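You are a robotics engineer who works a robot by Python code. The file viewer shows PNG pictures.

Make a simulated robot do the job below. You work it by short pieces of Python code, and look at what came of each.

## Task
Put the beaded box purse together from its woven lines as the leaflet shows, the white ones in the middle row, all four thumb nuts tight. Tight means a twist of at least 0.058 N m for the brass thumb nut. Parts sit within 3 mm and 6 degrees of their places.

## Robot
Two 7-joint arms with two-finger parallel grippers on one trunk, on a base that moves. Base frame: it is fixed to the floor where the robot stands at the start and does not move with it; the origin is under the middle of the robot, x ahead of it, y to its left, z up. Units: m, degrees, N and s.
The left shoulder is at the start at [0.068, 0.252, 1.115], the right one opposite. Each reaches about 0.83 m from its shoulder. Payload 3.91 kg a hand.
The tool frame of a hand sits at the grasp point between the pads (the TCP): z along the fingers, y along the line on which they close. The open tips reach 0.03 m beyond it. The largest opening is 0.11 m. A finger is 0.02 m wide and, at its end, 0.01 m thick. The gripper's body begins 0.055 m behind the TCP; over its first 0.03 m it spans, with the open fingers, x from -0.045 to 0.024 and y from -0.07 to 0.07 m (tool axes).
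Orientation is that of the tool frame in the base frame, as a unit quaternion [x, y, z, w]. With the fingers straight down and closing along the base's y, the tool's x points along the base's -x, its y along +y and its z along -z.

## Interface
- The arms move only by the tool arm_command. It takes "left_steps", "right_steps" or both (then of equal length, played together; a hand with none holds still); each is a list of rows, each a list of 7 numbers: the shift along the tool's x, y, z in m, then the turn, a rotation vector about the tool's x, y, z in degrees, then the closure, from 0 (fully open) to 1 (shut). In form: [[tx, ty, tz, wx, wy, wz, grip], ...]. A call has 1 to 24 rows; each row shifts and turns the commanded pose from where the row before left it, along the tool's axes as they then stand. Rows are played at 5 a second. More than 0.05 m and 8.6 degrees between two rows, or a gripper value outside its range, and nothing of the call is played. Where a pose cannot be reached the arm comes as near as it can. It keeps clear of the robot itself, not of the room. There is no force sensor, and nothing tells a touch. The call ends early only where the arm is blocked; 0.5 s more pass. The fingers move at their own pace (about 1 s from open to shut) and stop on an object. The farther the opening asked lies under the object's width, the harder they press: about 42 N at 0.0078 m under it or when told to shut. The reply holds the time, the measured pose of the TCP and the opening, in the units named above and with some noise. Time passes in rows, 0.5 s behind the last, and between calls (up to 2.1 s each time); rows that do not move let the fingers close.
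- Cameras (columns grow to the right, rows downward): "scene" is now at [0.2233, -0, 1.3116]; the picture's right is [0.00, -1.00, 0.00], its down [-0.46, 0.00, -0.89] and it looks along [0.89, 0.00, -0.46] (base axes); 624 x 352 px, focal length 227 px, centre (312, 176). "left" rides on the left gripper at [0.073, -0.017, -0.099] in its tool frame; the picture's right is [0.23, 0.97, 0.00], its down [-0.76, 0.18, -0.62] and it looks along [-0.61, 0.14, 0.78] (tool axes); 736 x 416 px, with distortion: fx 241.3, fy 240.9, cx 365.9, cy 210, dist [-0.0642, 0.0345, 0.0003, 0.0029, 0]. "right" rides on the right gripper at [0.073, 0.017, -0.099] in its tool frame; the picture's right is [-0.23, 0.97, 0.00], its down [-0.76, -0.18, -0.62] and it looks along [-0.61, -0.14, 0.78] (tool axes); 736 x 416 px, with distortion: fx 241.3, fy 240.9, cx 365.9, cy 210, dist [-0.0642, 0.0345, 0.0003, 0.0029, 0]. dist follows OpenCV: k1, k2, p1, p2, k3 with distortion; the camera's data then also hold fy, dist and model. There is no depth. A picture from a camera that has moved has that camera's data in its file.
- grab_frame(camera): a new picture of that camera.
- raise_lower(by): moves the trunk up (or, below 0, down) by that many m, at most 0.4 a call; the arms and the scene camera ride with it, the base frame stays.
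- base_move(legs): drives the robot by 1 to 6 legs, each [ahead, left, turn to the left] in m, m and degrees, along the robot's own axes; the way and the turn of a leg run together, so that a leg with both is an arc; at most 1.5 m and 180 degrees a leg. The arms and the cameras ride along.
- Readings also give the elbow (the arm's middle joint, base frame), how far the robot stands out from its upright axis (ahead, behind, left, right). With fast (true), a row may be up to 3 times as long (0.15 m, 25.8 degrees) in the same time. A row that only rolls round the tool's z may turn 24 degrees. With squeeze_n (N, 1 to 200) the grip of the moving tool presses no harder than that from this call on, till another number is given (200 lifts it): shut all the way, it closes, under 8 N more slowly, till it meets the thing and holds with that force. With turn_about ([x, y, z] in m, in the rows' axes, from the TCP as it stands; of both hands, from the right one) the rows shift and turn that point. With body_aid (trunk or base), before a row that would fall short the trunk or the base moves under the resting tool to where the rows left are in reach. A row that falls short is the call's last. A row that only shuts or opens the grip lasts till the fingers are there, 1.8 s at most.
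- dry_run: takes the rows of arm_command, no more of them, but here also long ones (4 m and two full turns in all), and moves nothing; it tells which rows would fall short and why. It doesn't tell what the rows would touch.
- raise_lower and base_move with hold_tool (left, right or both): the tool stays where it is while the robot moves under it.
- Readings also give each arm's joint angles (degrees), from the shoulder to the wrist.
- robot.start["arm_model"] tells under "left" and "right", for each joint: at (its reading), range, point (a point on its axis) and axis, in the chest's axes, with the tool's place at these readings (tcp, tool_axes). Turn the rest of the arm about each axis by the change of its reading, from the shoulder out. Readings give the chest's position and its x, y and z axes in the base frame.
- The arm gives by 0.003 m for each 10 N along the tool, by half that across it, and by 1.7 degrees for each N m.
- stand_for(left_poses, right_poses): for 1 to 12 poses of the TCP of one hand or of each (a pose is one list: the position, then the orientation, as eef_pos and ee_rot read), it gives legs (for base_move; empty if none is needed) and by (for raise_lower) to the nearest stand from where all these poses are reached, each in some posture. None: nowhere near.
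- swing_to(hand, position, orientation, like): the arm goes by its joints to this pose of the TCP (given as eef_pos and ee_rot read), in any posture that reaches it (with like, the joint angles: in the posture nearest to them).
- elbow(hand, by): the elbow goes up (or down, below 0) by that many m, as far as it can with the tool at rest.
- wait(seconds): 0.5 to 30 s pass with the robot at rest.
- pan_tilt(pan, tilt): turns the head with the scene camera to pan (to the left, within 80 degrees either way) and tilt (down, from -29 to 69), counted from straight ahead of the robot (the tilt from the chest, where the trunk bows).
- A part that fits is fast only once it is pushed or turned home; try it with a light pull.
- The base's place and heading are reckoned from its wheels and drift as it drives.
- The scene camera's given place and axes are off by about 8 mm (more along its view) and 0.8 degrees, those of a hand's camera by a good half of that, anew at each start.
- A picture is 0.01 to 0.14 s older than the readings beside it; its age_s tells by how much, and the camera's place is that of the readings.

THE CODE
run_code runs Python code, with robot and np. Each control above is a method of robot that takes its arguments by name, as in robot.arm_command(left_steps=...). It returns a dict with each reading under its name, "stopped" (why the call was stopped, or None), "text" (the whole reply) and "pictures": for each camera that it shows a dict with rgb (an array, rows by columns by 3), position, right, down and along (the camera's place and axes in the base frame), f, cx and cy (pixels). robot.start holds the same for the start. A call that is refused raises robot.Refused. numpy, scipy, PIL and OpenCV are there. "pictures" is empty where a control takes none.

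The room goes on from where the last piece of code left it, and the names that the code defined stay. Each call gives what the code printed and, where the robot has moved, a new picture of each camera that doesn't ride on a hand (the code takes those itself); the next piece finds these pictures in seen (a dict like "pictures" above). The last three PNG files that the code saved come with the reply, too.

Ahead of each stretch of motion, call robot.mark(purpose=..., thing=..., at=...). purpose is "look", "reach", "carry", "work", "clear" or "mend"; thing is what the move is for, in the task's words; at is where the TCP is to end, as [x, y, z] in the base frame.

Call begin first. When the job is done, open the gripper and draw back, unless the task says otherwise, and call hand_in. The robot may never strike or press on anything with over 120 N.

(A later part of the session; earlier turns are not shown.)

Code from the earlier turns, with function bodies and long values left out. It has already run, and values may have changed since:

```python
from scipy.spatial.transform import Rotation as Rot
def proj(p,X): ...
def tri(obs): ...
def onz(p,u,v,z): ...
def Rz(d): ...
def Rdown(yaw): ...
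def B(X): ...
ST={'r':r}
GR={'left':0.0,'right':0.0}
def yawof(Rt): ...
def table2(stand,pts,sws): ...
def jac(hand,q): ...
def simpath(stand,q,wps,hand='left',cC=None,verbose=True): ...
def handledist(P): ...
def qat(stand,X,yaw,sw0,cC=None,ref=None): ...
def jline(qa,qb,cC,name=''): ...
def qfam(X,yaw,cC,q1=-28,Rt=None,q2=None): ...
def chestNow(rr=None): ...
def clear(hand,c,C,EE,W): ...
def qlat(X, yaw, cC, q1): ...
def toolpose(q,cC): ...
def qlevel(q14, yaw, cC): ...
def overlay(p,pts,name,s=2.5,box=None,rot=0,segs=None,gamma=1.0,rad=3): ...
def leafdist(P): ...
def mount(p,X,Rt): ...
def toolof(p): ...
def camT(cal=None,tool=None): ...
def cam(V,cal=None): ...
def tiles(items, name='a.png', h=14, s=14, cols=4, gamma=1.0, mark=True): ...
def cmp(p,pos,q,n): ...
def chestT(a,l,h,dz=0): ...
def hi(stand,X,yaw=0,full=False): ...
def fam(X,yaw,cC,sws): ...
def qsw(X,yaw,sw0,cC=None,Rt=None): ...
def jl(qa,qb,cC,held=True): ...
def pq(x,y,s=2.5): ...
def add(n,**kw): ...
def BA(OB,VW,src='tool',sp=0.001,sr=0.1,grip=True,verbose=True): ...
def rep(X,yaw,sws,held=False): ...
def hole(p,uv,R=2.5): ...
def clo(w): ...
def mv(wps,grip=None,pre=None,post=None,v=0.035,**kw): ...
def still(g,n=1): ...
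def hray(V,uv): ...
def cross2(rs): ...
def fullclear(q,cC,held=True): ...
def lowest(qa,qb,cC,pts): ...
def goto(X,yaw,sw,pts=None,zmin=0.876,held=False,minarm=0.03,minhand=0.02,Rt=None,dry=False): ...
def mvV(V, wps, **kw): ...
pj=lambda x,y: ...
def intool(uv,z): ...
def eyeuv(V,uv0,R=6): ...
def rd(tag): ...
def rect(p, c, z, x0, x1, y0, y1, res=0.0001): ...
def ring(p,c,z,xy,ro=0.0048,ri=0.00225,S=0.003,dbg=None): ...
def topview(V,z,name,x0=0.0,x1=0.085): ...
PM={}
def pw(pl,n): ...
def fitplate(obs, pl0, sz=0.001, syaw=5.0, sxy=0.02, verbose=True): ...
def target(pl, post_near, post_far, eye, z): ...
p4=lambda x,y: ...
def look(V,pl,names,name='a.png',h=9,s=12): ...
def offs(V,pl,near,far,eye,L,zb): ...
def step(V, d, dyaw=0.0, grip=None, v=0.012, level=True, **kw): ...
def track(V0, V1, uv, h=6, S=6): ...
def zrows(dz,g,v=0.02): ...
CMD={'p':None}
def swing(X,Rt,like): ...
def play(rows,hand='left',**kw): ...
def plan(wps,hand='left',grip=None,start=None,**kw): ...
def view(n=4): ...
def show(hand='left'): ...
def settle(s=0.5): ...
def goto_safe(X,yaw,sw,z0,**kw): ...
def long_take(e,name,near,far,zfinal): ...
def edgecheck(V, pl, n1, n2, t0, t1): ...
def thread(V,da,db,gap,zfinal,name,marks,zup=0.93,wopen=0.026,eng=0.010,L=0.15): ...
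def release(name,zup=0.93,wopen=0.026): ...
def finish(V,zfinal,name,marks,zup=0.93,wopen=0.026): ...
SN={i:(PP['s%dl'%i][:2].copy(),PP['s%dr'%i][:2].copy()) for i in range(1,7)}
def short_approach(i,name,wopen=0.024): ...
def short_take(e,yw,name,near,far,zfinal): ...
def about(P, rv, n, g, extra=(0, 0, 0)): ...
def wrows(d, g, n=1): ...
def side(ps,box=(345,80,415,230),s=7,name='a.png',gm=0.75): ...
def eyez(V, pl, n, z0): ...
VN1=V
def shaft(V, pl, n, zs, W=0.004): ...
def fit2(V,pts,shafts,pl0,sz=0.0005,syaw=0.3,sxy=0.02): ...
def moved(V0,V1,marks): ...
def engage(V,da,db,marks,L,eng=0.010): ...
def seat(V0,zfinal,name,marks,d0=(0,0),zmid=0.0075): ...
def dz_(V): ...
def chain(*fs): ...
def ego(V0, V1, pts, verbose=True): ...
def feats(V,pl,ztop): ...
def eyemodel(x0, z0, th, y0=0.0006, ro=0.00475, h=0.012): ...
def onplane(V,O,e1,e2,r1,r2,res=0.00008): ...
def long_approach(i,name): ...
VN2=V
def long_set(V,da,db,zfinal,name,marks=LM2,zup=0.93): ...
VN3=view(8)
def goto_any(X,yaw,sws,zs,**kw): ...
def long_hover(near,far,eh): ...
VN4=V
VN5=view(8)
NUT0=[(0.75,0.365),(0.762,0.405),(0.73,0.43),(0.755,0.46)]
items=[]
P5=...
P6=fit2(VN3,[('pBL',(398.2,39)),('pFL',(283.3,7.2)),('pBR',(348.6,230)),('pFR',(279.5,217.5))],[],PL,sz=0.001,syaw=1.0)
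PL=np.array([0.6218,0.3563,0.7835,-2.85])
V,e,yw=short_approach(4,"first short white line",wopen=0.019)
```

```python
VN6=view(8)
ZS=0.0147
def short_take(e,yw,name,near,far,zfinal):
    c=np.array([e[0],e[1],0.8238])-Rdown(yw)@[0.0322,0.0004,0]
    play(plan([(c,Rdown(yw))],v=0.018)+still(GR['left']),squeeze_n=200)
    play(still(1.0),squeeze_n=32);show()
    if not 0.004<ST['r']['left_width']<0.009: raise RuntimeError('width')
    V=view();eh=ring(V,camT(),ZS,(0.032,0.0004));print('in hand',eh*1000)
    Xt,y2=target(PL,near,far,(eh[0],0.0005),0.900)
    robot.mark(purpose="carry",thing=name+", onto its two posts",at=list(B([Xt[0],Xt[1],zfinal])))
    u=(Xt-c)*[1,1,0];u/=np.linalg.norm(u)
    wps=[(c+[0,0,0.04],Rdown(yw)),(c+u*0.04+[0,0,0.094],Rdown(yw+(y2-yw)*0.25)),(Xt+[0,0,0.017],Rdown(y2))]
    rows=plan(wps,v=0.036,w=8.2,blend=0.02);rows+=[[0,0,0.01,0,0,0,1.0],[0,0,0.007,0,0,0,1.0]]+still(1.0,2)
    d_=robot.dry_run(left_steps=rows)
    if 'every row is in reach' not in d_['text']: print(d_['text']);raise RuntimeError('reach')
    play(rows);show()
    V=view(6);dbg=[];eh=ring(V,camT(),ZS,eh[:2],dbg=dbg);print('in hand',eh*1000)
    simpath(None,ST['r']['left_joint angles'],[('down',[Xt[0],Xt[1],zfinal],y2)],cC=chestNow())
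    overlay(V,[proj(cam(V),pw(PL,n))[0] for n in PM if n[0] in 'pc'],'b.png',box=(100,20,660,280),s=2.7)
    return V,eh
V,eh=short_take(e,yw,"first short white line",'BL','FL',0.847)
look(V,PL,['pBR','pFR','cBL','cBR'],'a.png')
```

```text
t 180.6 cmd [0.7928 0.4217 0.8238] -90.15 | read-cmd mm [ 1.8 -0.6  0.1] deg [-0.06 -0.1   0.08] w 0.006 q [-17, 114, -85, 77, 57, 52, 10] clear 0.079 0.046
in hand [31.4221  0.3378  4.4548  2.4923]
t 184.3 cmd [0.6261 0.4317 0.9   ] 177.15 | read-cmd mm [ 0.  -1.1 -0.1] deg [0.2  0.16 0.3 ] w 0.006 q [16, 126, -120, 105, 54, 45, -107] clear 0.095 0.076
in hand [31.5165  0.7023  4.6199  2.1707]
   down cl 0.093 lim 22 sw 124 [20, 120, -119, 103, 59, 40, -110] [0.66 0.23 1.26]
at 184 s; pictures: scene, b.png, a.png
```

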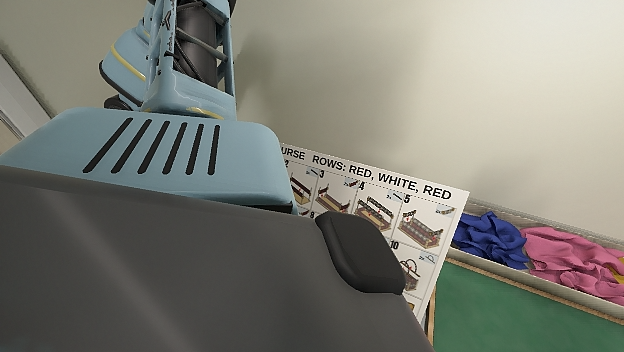

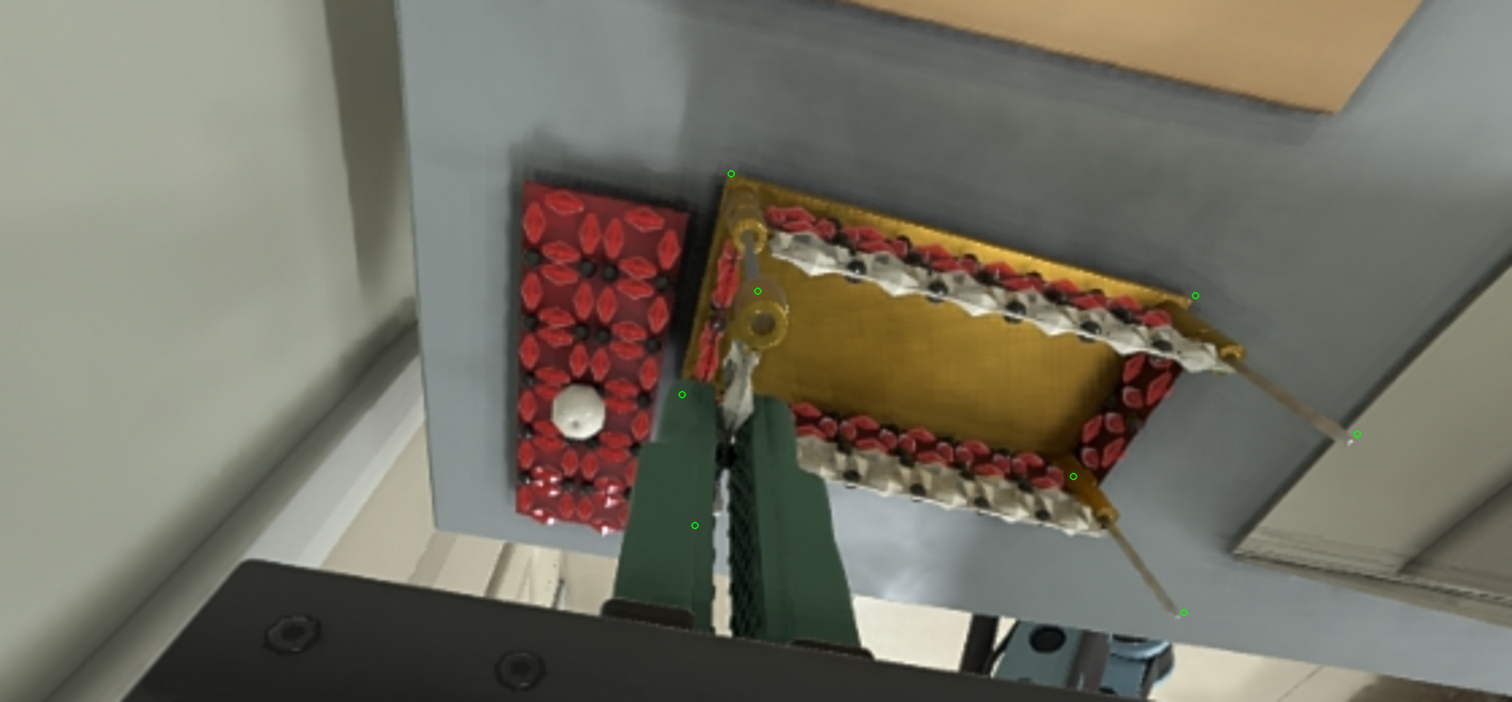

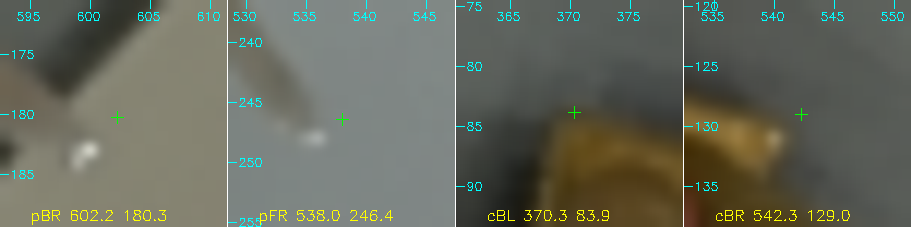

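```python
for k in PM:
    if k[0]=='c': PM[k]=np.array([np.sign(PM[k][0])*0.039,np.sign(PM[k][1])*0.082,0])
pts=[('pBR',(599.6,183.2)),('pFR',(535.7,248.0)),('cBL',(368.8,84.0)),('cBR',(541.2,130.3))]
PLn=fit2(V,pts,[],PL,sz=0.001,syaw=0.5)
so=shaft(V,PLn,'BL',[0.834,0.842,0.850])
PLn=fit2(V,pts,[('BL',so)],PL,sz=0.001,syaw=0.5)
da,db=offs(V,PLn,'BL','FL',eh[:2],0.064,0.0268)
print(edgecheck(V,PLn,'cBL','cBR',0.1,0.9),edgecheck(V,PLn,'cBL','cFL',0.15,0.75))
for n in ['BL']:
    P=pw(PLn,'p'+n);print(n,((ring(V,cam(V),PLn[2]+0.0355,P[:2])[:2]-P[:2])*1000).round(2))
```

```text
plate [ 0.6204  0.3571  0.7837 -3.1752] sd [0.33 0.45 0.56 0.2 ] {'pBR': [-0.2, -0.6], 'pFR': [-0.0, -0.1], 'cBL': [-0.1, 0.1], 'cBR': [0.4, 0.3]}
shaft BL [np.float64(-0.54), np.float64(2.18), np.float64(2.36)]
plate [ 0.6206  0.3587  0.7849 -2.8849] sd [0.34 0.33 0.55 0.19] {'pBR': [-0.5, -0.8], 'pFR': [-0.4, 0.3], 'cBL': [-2.3, 0.2], 'cBR': [-0.2, -0.3]}
post - eye (tool mm): near [-1.32 -2.56  4.8 ] far [-1.32 -2.6   4.8 ] tilt [0. 0.]
[ 0.77  0.27  0.08 -0.21 -0.13] [1.9  1.81 1.76 1.45 1.64]
BL [-0.33 -2.65]
at 184 s; pictures: none, as the robot has not moved
```

```python
PLn=fit2(V,pts,[],PL,sz=0.001,syaw=0.5)
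so=shaft(V,PLn,'BL',[0.836,0.842,0.848,0.852],W=0.0026)
da,db=offs(V,PLn,'BL','FL',eh[:2],0.064,0.0268)
print(edgecheck(V,PLn,'cBL','cBR',0.1,0.9),edgecheck(V,PLn,'cBL','cFL',0.15,0.75))
P=pw(PLn,'pBL');c=cam(V);print(((ring(V,cam(V),PLn[2]+0.0355,P[:2])[:2]-P[:2])*1000).round(2))
overlay(V,[proj(c,[P[0],P[1],z])[0] for z in np.arange(0.8192,0.868,0.012)],'a.png',box=(350,70,410,160),s=11,gamma=0.7)
```

```text
plate [ 0.6204  0.3571  0.7837 -3.1752] sd [0.33 0.45 0.56 0.2 ] {'pBR': [-0.2, -0.6], 'pFR': [-0.0, -0.1], 'cBL': [-0.1, 0.1], 'cBR': [0.4, 0.3]}
shaft BL [np.float64(-0.07), np.float64(-0.4), np.float64(-0.31), np.float64(-0.33)]
post - eye (tool mm): near [-1.07 -0.76  6.  ] far [-1.07 -1.13  6.  ] tilt [0. 0.]
[ 0.27  0.02  0.05 -0.16  0.05] [0.1  0.19 0.07 0.05 0.08]
[-0.8  -0.97]
at 184 s; pictures: a.png
```

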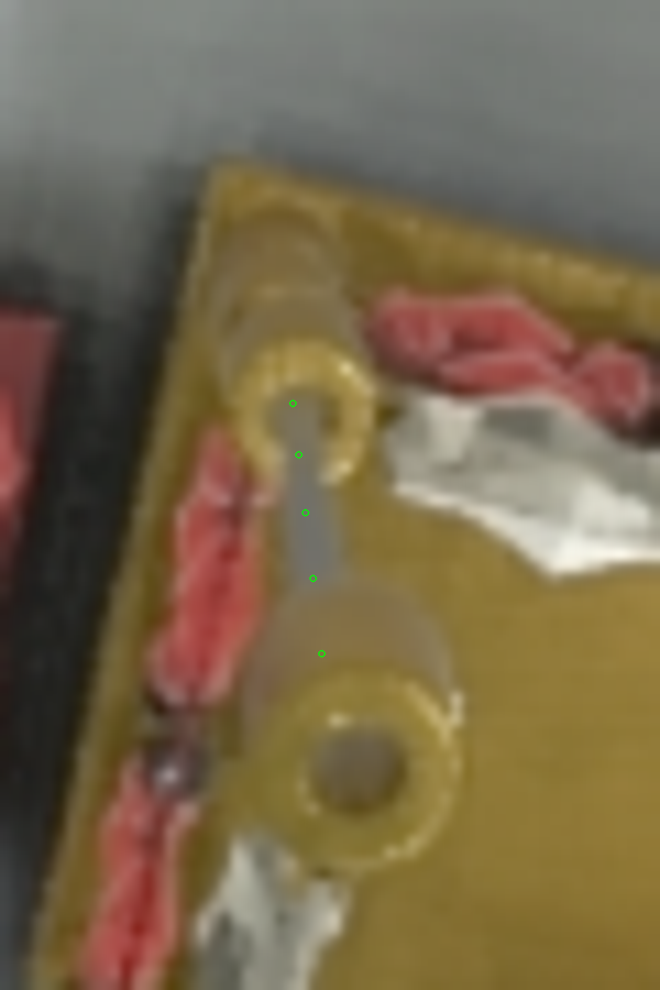

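```python
PL=PLn.copy()
SM3=[(374,160),(372,170),(382.5,132.5)]
da2=da+[0,0.0003,0];db2=db+[0,0.0003,0]
def pre(V,da,db,zpre,yout,pitch=1.6,marks=SM3):
    m=(da+db)/2;rz=np.degrees((da[1]-db[1])/0.064)
    play([[float(m[0]),float(m[1]),0.0008,0,0,float(rz),1.0]]+zrows(m[2]+0.008-0.0008,1.0,0.004));show();V1=view(3)
    if moved(V,V1,marks)[0]>1.0 or dz_(V1)>3.5: side([V,V1]);raise RuntimeError('part shifted in the hand')
    dz=CMD['p'][0][2]-zpre;Rt=CMD['p'][1]
    if dz>0.003:
        n=max(1,int(np.ceil(dz/0.009)))
        play(about([0,0,0.0205],[0,-pitch,0],n,1.0,extra=Rt@[0,yout,0]+[0,0,-dz]));show()
    V2=view(6);moved(V,V2,marks);side([V,V1,V2]);return V1,V2
V1,V2=pre(V,da2,db2,0.8597,-0.0005)
look(V2,PL,['pBL','cBL','cBR','pFR','pBR'],'b.png')
```

```text
t 185.8 cmd [0.6251 0.4324 0.886 ] 176.82 | read-cmd mm [-0.1 -1.8 -0.6] deg [-0.14  0.09  0.16] w 0.006 q [17, 125, -120, 104, 55, 44, -108] clear 0.093 0.075
marks moved [[0.0, 0.12], [0.0, 0.0], [0.0, 0.0]]
t 186.9 cmd [0.6257 0.4328 0.8597] 176.82 | read-cmd mm [-0.1 -0.7  1.1] deg [-0.17 -0.09  0.16] w 0.006 q [18, 121, -118, 103, 56, 41, -107] clear 0.093 0.074
marks moved [[-0.25, 0.62], [-0.25, 0.12], [-0.12, -0.12]]
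at 187 s; pictures: scene, a.png, b.png
```

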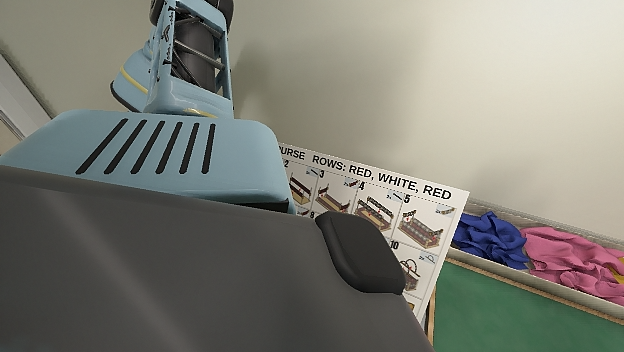

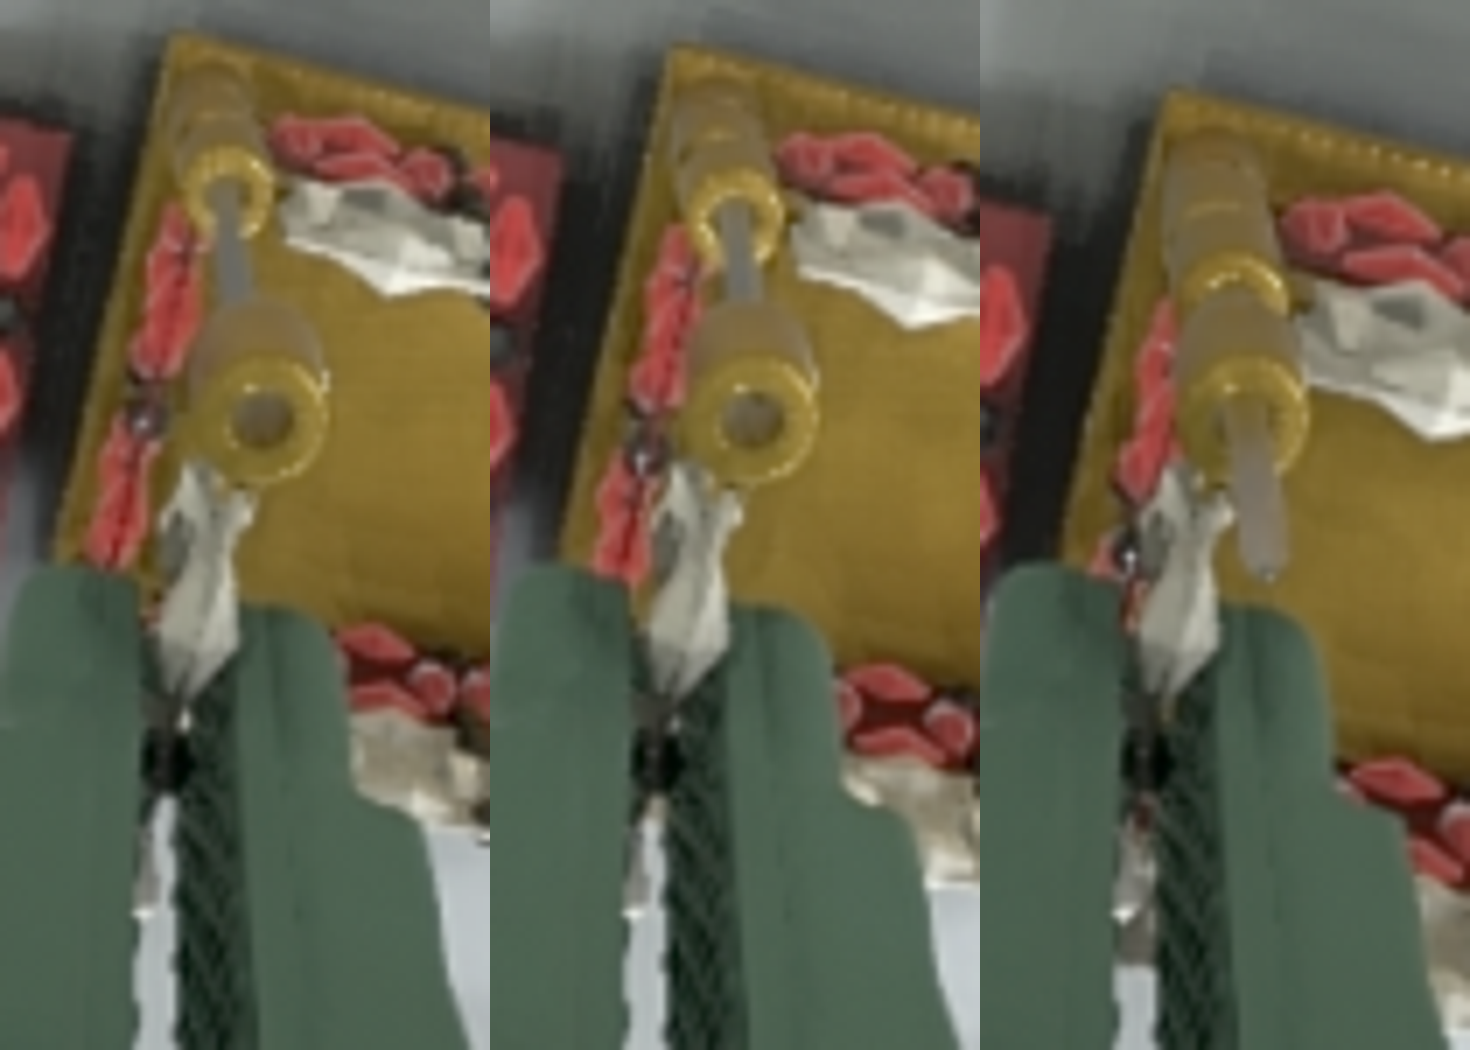

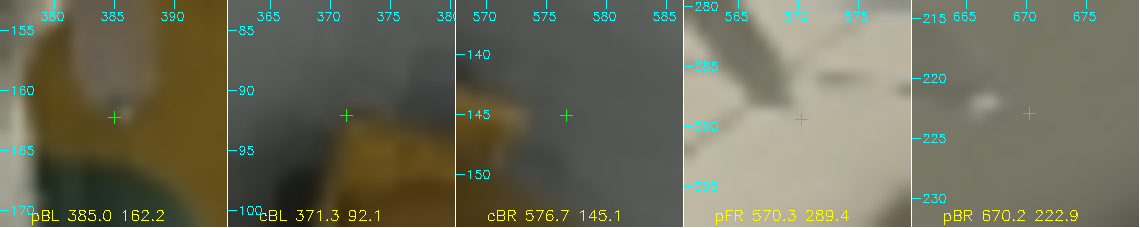

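```python
def corners(V,pl,near,far,eh):
    X,Rt=V['tool'];o={}
    for n,x in [(near,eh[0]),(far,eh[0]-0.064)]:
        E=X+Rt@[x,eh[1],ZS+0.006];Bt=X+Rt@[x,eh[1],ZS+0.0233];P=pw(pl,'p'+n);Rp=Rz(pl[3])
        print(n,'eye-post (a,l) mm',(Rp.T@(E-P)*1000)[:2].round(2),'bottom u %.2f'%((Rp.T@(Bt-P))[0]*1000),'bottom above plate %.1f'%((Bt[2]-pl[2])*1000))
P2=fit2(V2,[('pBL',(385.2,161.6)),('cBL',(370.7,92.1)),('cBR',(573.9,144.7)),('pFR',(568.3,288.5)),('pBR',(666.4,222.2))],[],PL,sz=0.002,syaw=0.5)
corners(V2,P2,'BL','FL',eh)
ego(V,V2,feats(V,PL,0.830))
```

```text
plate [ 0.6199  0.3571  0.7824 -3.2939] sd [0.21 0.23 0.42 0.16] {'pBL': [-0.3, -0.0], 'cBL': [0.7, 0.1], 'cBR': [1.1, 0.5], 'pFR': [0.0, -0.2], 'pBR': [-0.2, -0.1]}
BL eye-post (a,l) mm [0.32 0.35] bottom u -0.16 bottom above plate 38.4
FL eye-post (a,l) mm [0.35 0.21] bottom u -0.13 bottom above plate 40.2
hand - cmd change: mm [0.75 0.02 1.96] deg [-0.03 -0.48 -0.13] n 14 rms px 6.15
at 187 s; pictures: none, as the robot has not moved
```

```python
def passdown(V2,P2,ztop,d1,d2,marks=SM3):
    F=feats(V2,P2,ztop);Rp=Rz(P2[3])
    play(chain(lambda:wrows(Rp@d1,1.0,1),lambda:wrows(Rp@d2,1.0,2)));show();Va=view(6);m=moved(V2,Va,marks);x=ego(V2,Va,F);print('dz',dz_(V2),dz_(Va))
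    return Va,x
def seat2(Va,P2,ztop,dz,pitch,name,g=clo(0.02),marks=SM3):
    F=feats(Va,P2,ztop)
    play(about([0,0,0.03],[0,pitch,0],2,1.0,extra=(0,0,-dz)));show();Vb=view(6);moved(Va,Vb,marks);x=ego(Va,Vb,F)
    if x[2]>2.5: side([Va,Vb]);raise RuntimeError('load')
    play(still(g),squeeze_n=200);Vc=view(6);side([Va,Vb,Vc],box=(340,85,415,245),s=6.5);return Vc
Va,x=passdown(V2,P2,0.829,[0,0.0003,-0.003],[0.0001,0,-0.0048])
if x[2]<1.2: Vs=seat2(Va,P2,0.829,0.007,1.0,"first short white line")
else: side([V2,Va])
```

```text
t 187.9 cmd [0.6258 0.4331 0.8519] 176.82 | read-cmd mm [ 0.9 -1.5 -1.2] deg [-0.06 -0.07  0.16] w 0.006 q [18, 120, -118, 103, 56, 40, -108] clear 0.093 0.075
marks moved [[0.0, -0.12], [-0.12, 0.12], [0.0, 0.0]]
hand - cmd change: mm [-0.29 -0.48 -0.94] deg [-0.18 -0.04  0.13] n 15 rms px 0.30
dz 2.1 0.6
t 188.6 cmd [0.6253 0.4332 0.8449] 176.82 | read-cmd mm [-0.5 -2.4  0.5] deg [ 0.1  -0.1   0.05] w 0.006 q [20, 120, -119, 103, 58, 39, -110] clear 0.093 0.074
marks moved [[-0.12, 0.25], [0.12, -0.12], [0.0, 0.0]]
hand - cmd change: mm [-0.14  0.54  0.9 ] deg [ 0.3   0.05 -0.09] n 16 rms px 0.29
at 189 s; pictures: scene, a.png
```

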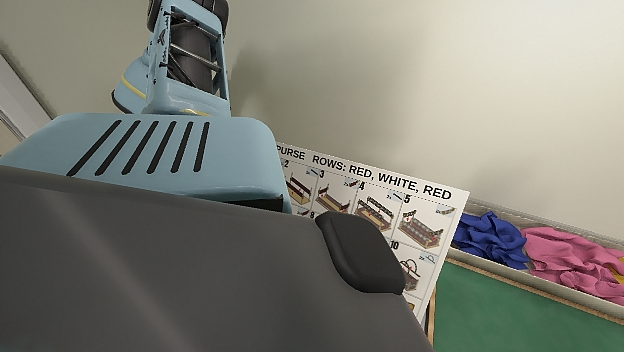

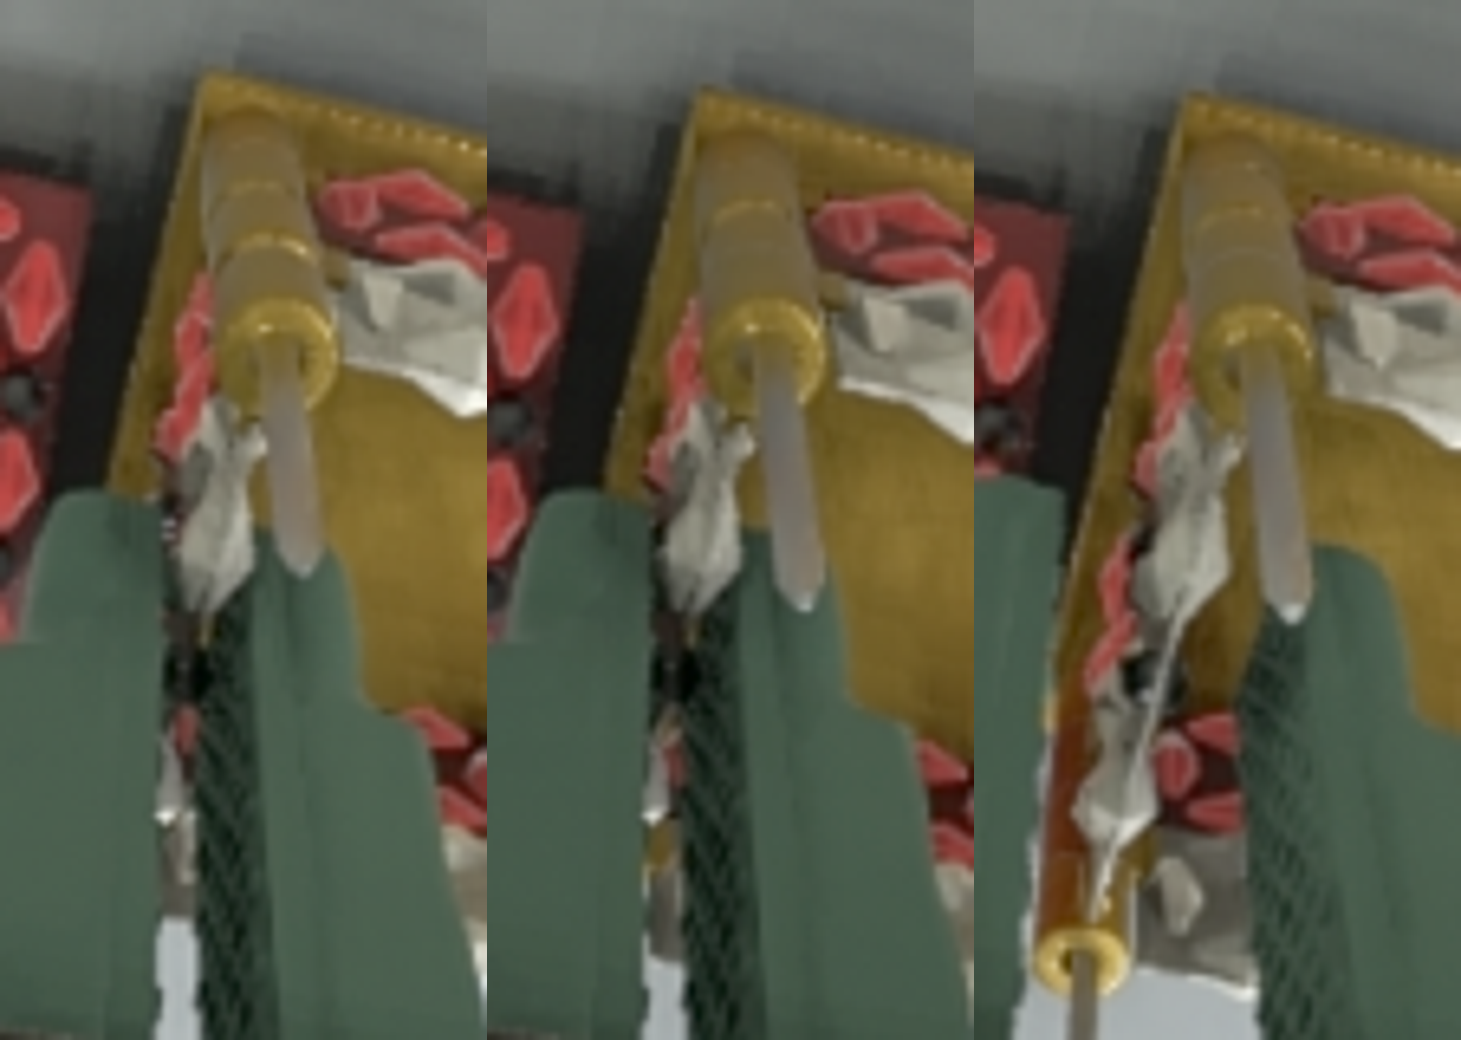

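```python
def short_approach(i,name,wopen=0.024,prev=None):
    a,b=SN[i];c=np.r_[(a+b)/2,0.8238];d=a-b;yw=(np.degrees(np.arctan2(d[1],d[0]))+180)%360
    X,Rt=CMD['p'];u=(c-X)*[1,1,0];u/=np.linalg.norm(u)
    y0=yawof(Rt)%360;mid=X+u*0.09;mid[2]=max(X[2],0.914);wps=[]
    if X[2]<0.905: wps=[([X[0],X[1],0.912],Rdown(y0))]
    robot.mark(purpose="reach",thing=name,at=list(B(c)))
    rows=plan(wps+[(mid,Rdown(y0+(yw-y0)*0.45)),(c+[0,0,0.045],Rdown(yw))],grip=clo(wopen),v=0.036,w=8.2,blend=0.008)+still(clo(wopen),2)
    d_=robot.dry_run(left_steps=rows)
    if 'every row is in reach' not in d_['text']: print(d_['text']);raise RuntimeError('reach')
    Xp,Rp=CMD['p'];tr=[]
    for w in rows: Xp=Xp+Rp@np.array(w[:3]);Rp=Rp@Rot.from_rotvec(w[3:6],degrees=True).as_matrix();tr.append(np.r_[Xp,yawof(Rp)%360])
    print(np.round(tr[:7],3))
    play(rows,squeeze_n=200);show()
    V=view(6);dbg=[];e=ring(V,cam(V),0.809,a,dbg=dbg);print('eye',e*1000,'expected',a*1000)
    simpath(None,ST['r']['left_joint angles'],[('down',c,yw)],cC=chestNow())
    E3=np.array([e[0],e[1],0.809])
    overlay(V,[proj(cam(V),E3)[0],proj(cam(V),E3+Rdown(yw)@[-0.064,0,0])[0]],'a.png',box=(240,20,520,260),s=4)
    return V,e,yw
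X,Rt=CMD['p'];rows=plan([([X[0],X[1],0.912],Rdown(177)),([X[0]+0.09,X[1],0.914],Rdown(220)),([0.87,0.42,0.8688],Rdown(270))],grip=0.8,v=0.036,w=8.2,blend=0.008)
Xp,Rp=CMD['p']
for w in rows: Xp=Xp+Rp@np.array(w[:3]);Rp=Rp@Rot.from_rotvec(w[3:6],degrees=True).as_matrix();print(Xp.round(4),round(yawof(Rp)%360,1))
```

```text
[0.6253 0.4332 0.8635] 176.9
[0.6253 0.4332 0.8973] 177.0
[0.6353 0.4332 0.9122] 181.8
[0.6514 0.4332 0.9126] 189.5
[0.6675 0.4332 0.9129] 197.2
[0.6837 0.4332 0.9133] 204.9
[0.6998 0.4332 0.9137] 212.6
[0.7165 0.433  0.9134] 220.3
[0.7401 0.4311 0.9068] 228.0
[0.7639 0.429  0.8998] 235.7
[0.7877 0.427  0.8928] 243.4
[0.8116 0.425  0.8859] 251.1
[0.8354 0.4229 0.8789] 258.8
[0.8593 0.4209 0.8719] 266.5
[0.87   0.42   0.8688] 270.0
at 189 s; pictures: none, as the robot has not moved
```

```python
V,e,yw=short_approach(6,"second short white line",wopen=0.022)
```

```text
[[  0.625   0.433   0.863 176.825]
 [  0.625   0.433   0.897 176.825]
 [  0.635   0.433   0.912 181.541]
 [  0.652   0.432   0.913 189.223]
 [  0.669   0.431   0.913 196.904]
 [  0.685   0.43    0.913 204.585]
 [  0.702   0.429   0.914 212.267]]
t 192.7 cmd [0.8698 0.4204 0.8688] -90.51 | read-cmd mm [ 0.7 -0.2  0.3] deg [ 0.19 -0.12  0.28] w 0.0219 q [-22, 113, -83, 59, 51, 63, 26] clear 0.075 0.043
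eye [869.4155 451.5766   4.7283   2.251 ] expected [870.0749 452.3487]
   down cl 0.058 lim 35 sw 129 [-26, 109, -74, 56, 47, 58, 28] [0.72 0.19 1.16]
at 193 s; pictures: scene, a.png
```

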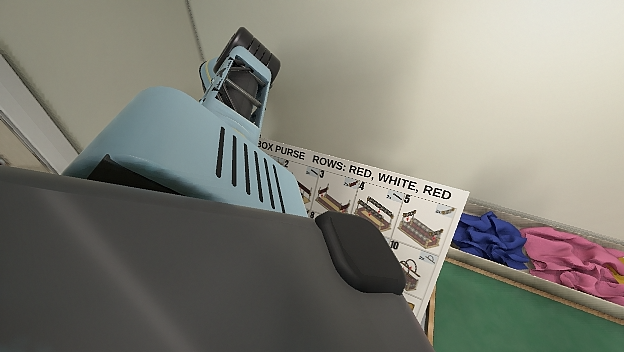

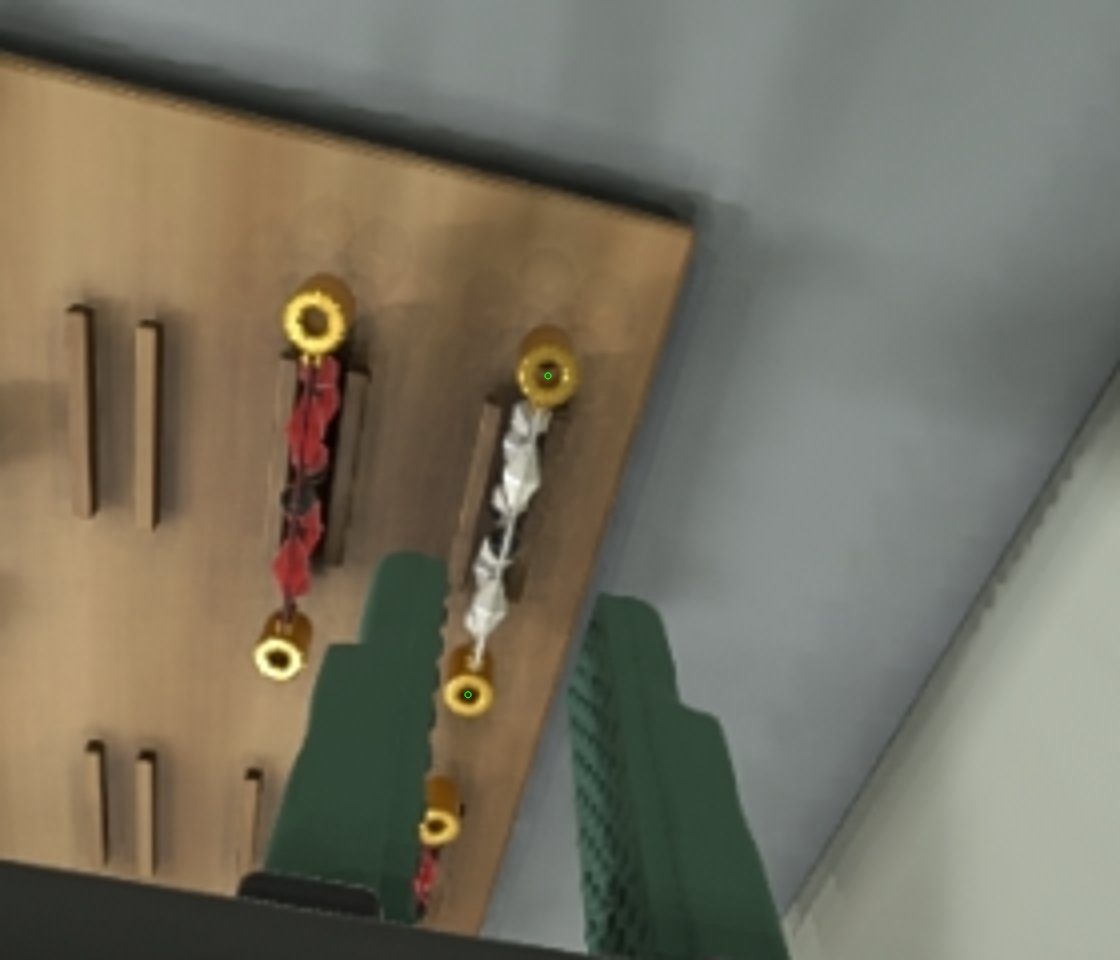

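```python
V,eh=short_take(e,yw,"second short white line",'BR','FR',0.846)
look(V,PL,['pBL','pFL','cBL','cBR'],'a.png')
```

```text
t 195.1 cmd [0.8687 0.4194 0.8238] -90.51 | read-cmd mm [1.  1.1 1.8] deg [ 0.1  -0.06  0.18] w 0.0058 q [-24, 109, -76, 57, 48, 58, 27] clear 0.055 0.045
in hand [32.5063  0.4176  4.8582  2.2281]
t 198.8 cmd [0.6158 0.2828 0.9   ] 176.82 | read-cmd mm [ 0.4 -2.5  0.6] deg [-0.11 -0.02  0.27] w 0.0057 q [14, 144, -103, 134, 59, 26, -109] clear 0.086 0.053
in hand [32.5189  0.6446  4.5841  2.2208]
   down cl 0.071 lim 4 sw 103 [26, 136, -104, 132, 66, 13, -117] [0.63 0.2  1.33]
at 199 s; pictures: scene, b.png, a.png
```

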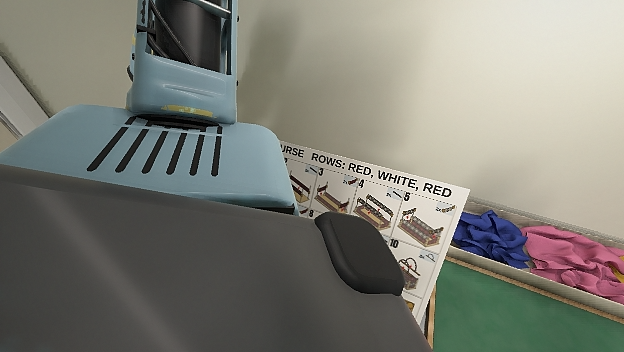

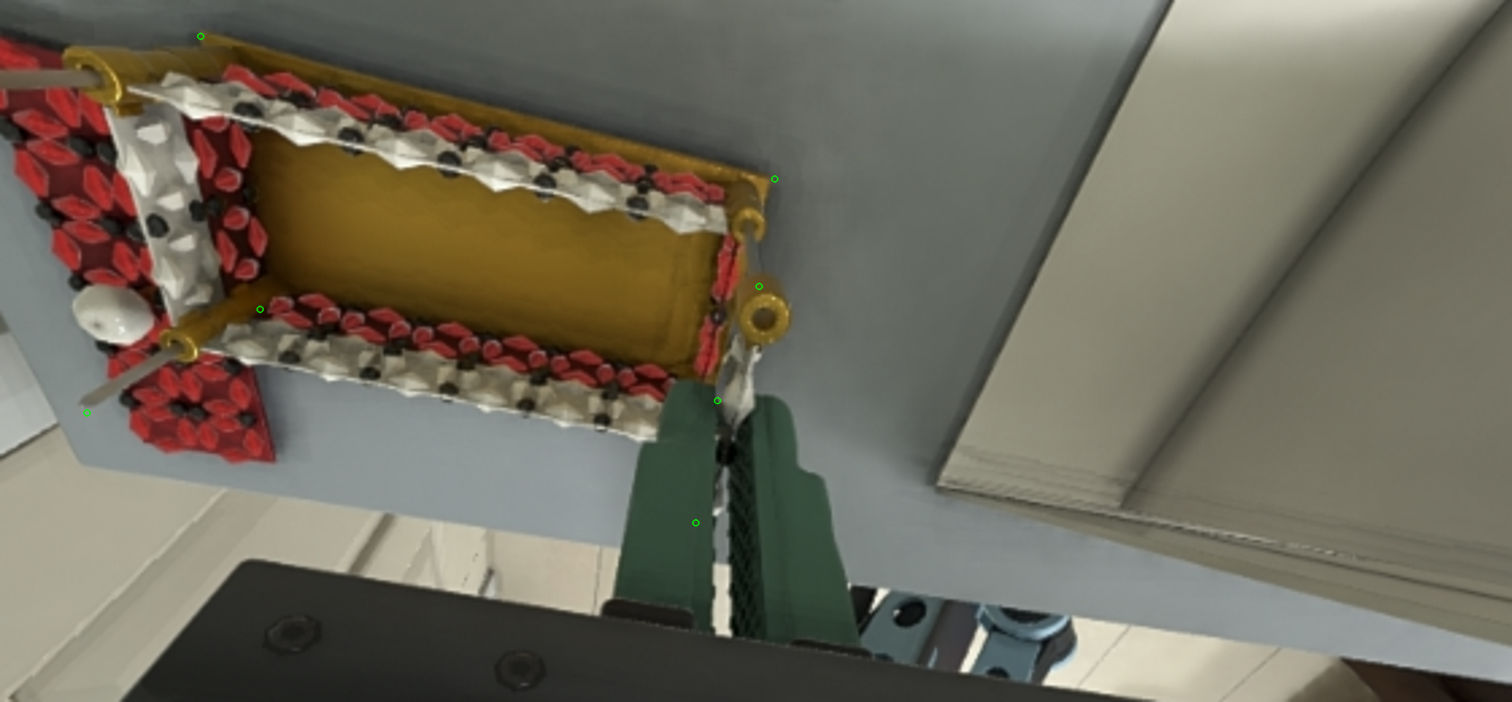

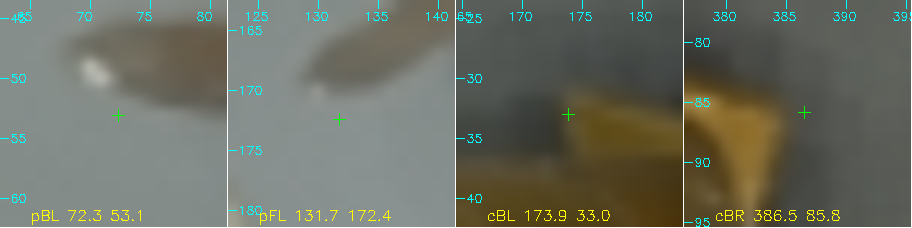

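```python
pts=[('pBL',(69.6,48.6)),('pFL',(129.8,169.6)),('cBL',(173.5,31.4)),('cBR',(384.9,85.2))]
PLn=fit2(V,pts,[],PL,sz=0.0015,syaw=0.5)
so=shaft(V,PLn,'BR',[0.836,0.842,0.848,0.852],W=0.0026)
da,db=offs(V,PLn,'BR','FR',eh[:2],0.064,0.0268)
print(edgecheck(V,PLn,'cBL','cBR',0.15,0.9),edgecheck(V,PLn,'cBR','cFR',0.08,0.3))
P=pw(PLn,'pBR');c=cam(V);print(((ring(V,cam(V),PLn[2]+0.0355,P[:2])[:2]-P[:2])*1000).round(2))
overlay(V,[proj(c,[P[0],P[1],z])[0] for z in PLn[2]+np.arange(0.0355,0.084,0.012)],'a.png',box=(350,70,410,160),s=11,gamma=0.7)
```

```text
plate [ 0.6211  0.3585  0.7826 -3.5028] sd [0.3  0.43 0.56 0.19] {'pBL': [0.2, 0.8], 'pFL': [-0.0, 0.3], 'cBL': [-0.8, -0.7], 'cBR': [0.2, -0.1]}
shaft BR [np.float64(0.97), np.float64(-0.53), np.float64(-0.44), np.float64(-0.38)]
post - eye (tool mm): near [ 0.11 -1.34  7.05] far [ 0.11 -1.7   7.05] tilt [0. 0.]
[ 0.22  0.21  0.12 -0.08 -0.16] [ 0.27  1.13  2.14  2.28 -2.  ]
[-0.51 -0.7 ]
at 199 s; pictures: a.png
```

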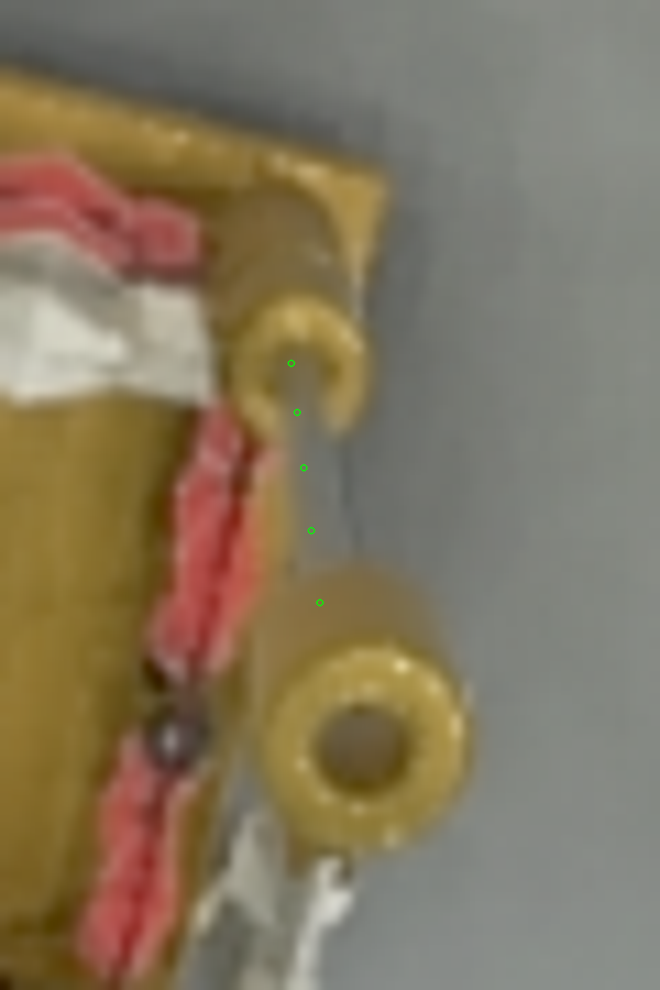

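```python
PL=PLn.copy()
SM3=[(374,158),(372,170),(383,130.5)]
V1,V2=pre(V,da+[0,0.00055,0],db+[0,0.00055,0],0.8585,0.0005,marks=SM3)
look(V2,PL,['pBR','cBR','cBL','pFL'],'b.png')
```

```text
t 200.3 cmd [0.616  0.2837 0.8849] 176.50 | read-cmd mm [-0.4 -1.4  0.8] deg [-0.09 -0.14  0.12] w 0.0057 q [17, 142, -103, 133, 60, 22, -111] clear 0.080 0.051
marks moved [[0.0, 0.12], [0.0, 0.0], [0.0, 0.0]]
t 201.3 cmd [0.6165 0.2832 0.8585] 176.50 | read-cmd mm [ 1.1 -1.9  0.1] deg [-0.06 -0.07  0.23] w 0.0057 q [20, 137, -101, 132, 62, 18, -112] clear 0.066 0.044
marks moved [[0.12, -0.25], [0.25, -0.25], [-0.25, 0.0]]
at 201 s; pictures: scene, a.png, b.png
```

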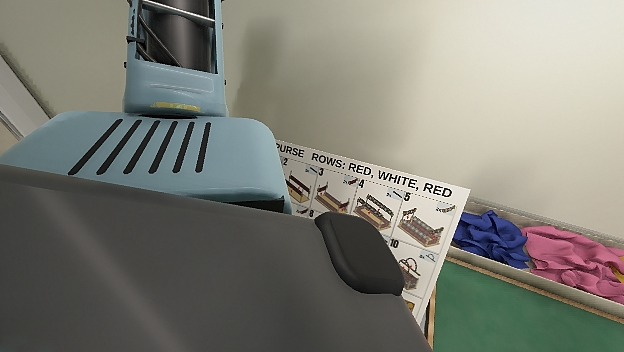

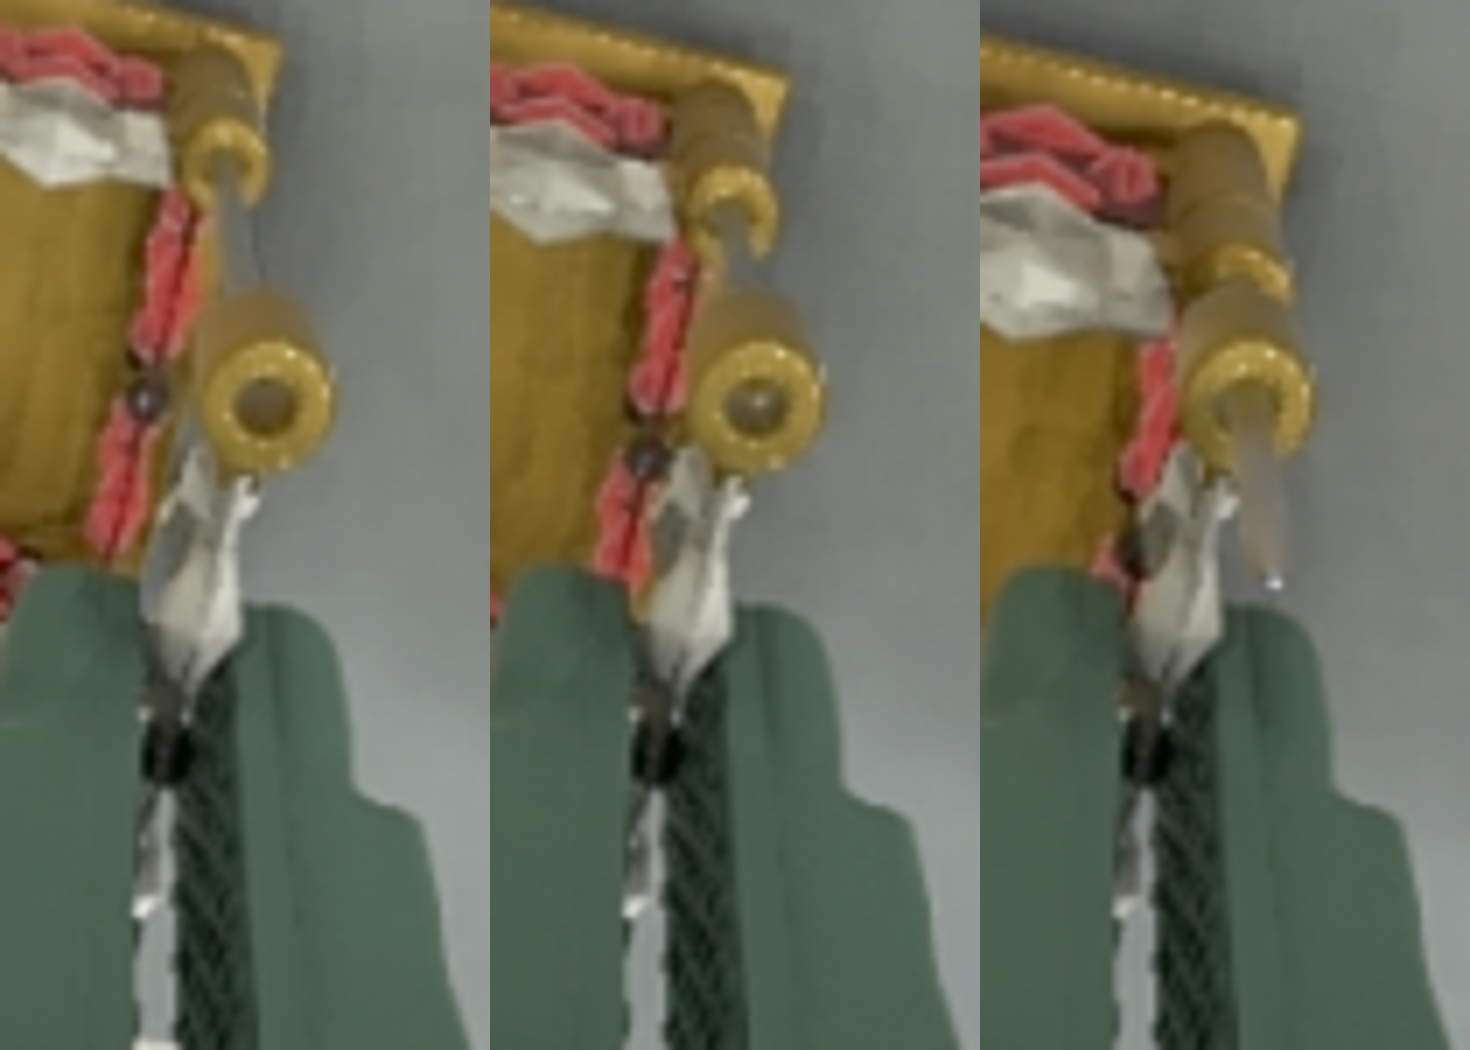

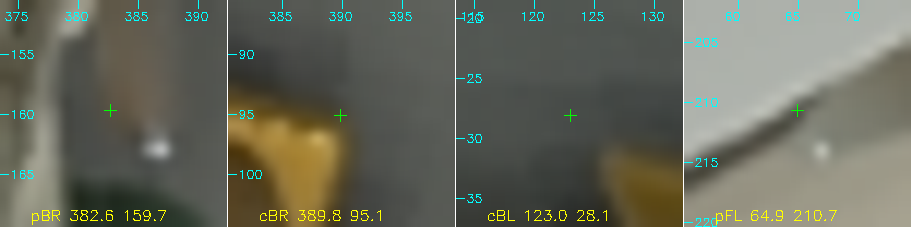

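```python
pts=[('pBR',(386.4,162.6)),('cBR',(390.3,96.0)),('cBL',(125.4,30.3)),('pFL',(66.9,213.8))]
P2=fit2(V2,pts,[],PL,sz=0.002,syaw=0.5)
corners(V2,P2,'BR','FR',eh)
print(edgecheck(V2,P2,'cBL','cBR',0.15,0.9))
```

```text
plate [ 0.6205  0.3569  0.7839 -3.3841] sd [0.21 0.17 0.41 0.17] {'pBR': [-0.3, -0.1], 'cBR': [1.7, 0.5], 'cBL': [-0.5, 0.1], 'pFL': [0.2, -0.1]}
BR eye-post (a,l) mm [0.27 0.47] bottom u -0.21 bottom above plate 35.7
FR eye-post (a,l) mm [0.29 0.6 ] bottom u -0.19 bottom above plate 37.5
[0.2  0.26 0.26 0.1  0.03]
at 201 s; pictures: none, as the robot has not moved
```

```python
Va,x=passdown(V2,P2,0.830,[-0.0001,-0.001,0.0],[0.0,0,-0.0055],marks=SM3)
if x[2]<1.2: Vs=seat2(Va,P2,0.830,0.0058,1.0,"second short white line",marks=SM3)
else: side([V2,Va])
```

```text
t 202.1 cmd [0.6163 0.2822 0.853 ] 176.50 | read-cmd mm [-0.6 -1.4  0.1] deg [-0.01 -0.29  0.23] w 0.0057 q [21, 137, -102, 132, 62, 16, -112] clear 0.065 0.043
marks moved [[0.0, 0.0], [0.0, 0.12], [0.0, 0.0]]
hand - cmd change: mm [0.03 0.19 0.08] deg [ 0.01 -0.01  0.01] n 16 rms px 0.23
dz 1.8 0.3
t 202.9 cmd [0.6158 0.2822 0.8472] 176.50 | read-cmd mm [-0.2 -1.   0.2] deg [-0.15 -0.04  0.23] w 0.0057 q [25, 136, -103, 132, 64, 14, -115] clear 0.068 0.042
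marks moved [[-0.12, 0.12], [0.0, -0.25], [0.0, 0.0]]
hand - cmd change: mm [ 0.1  -0.13  0.14] deg [0.03 0.15 0.04] n 16 rms px 0.20
at 203 s; pictures: scene, a.png
```

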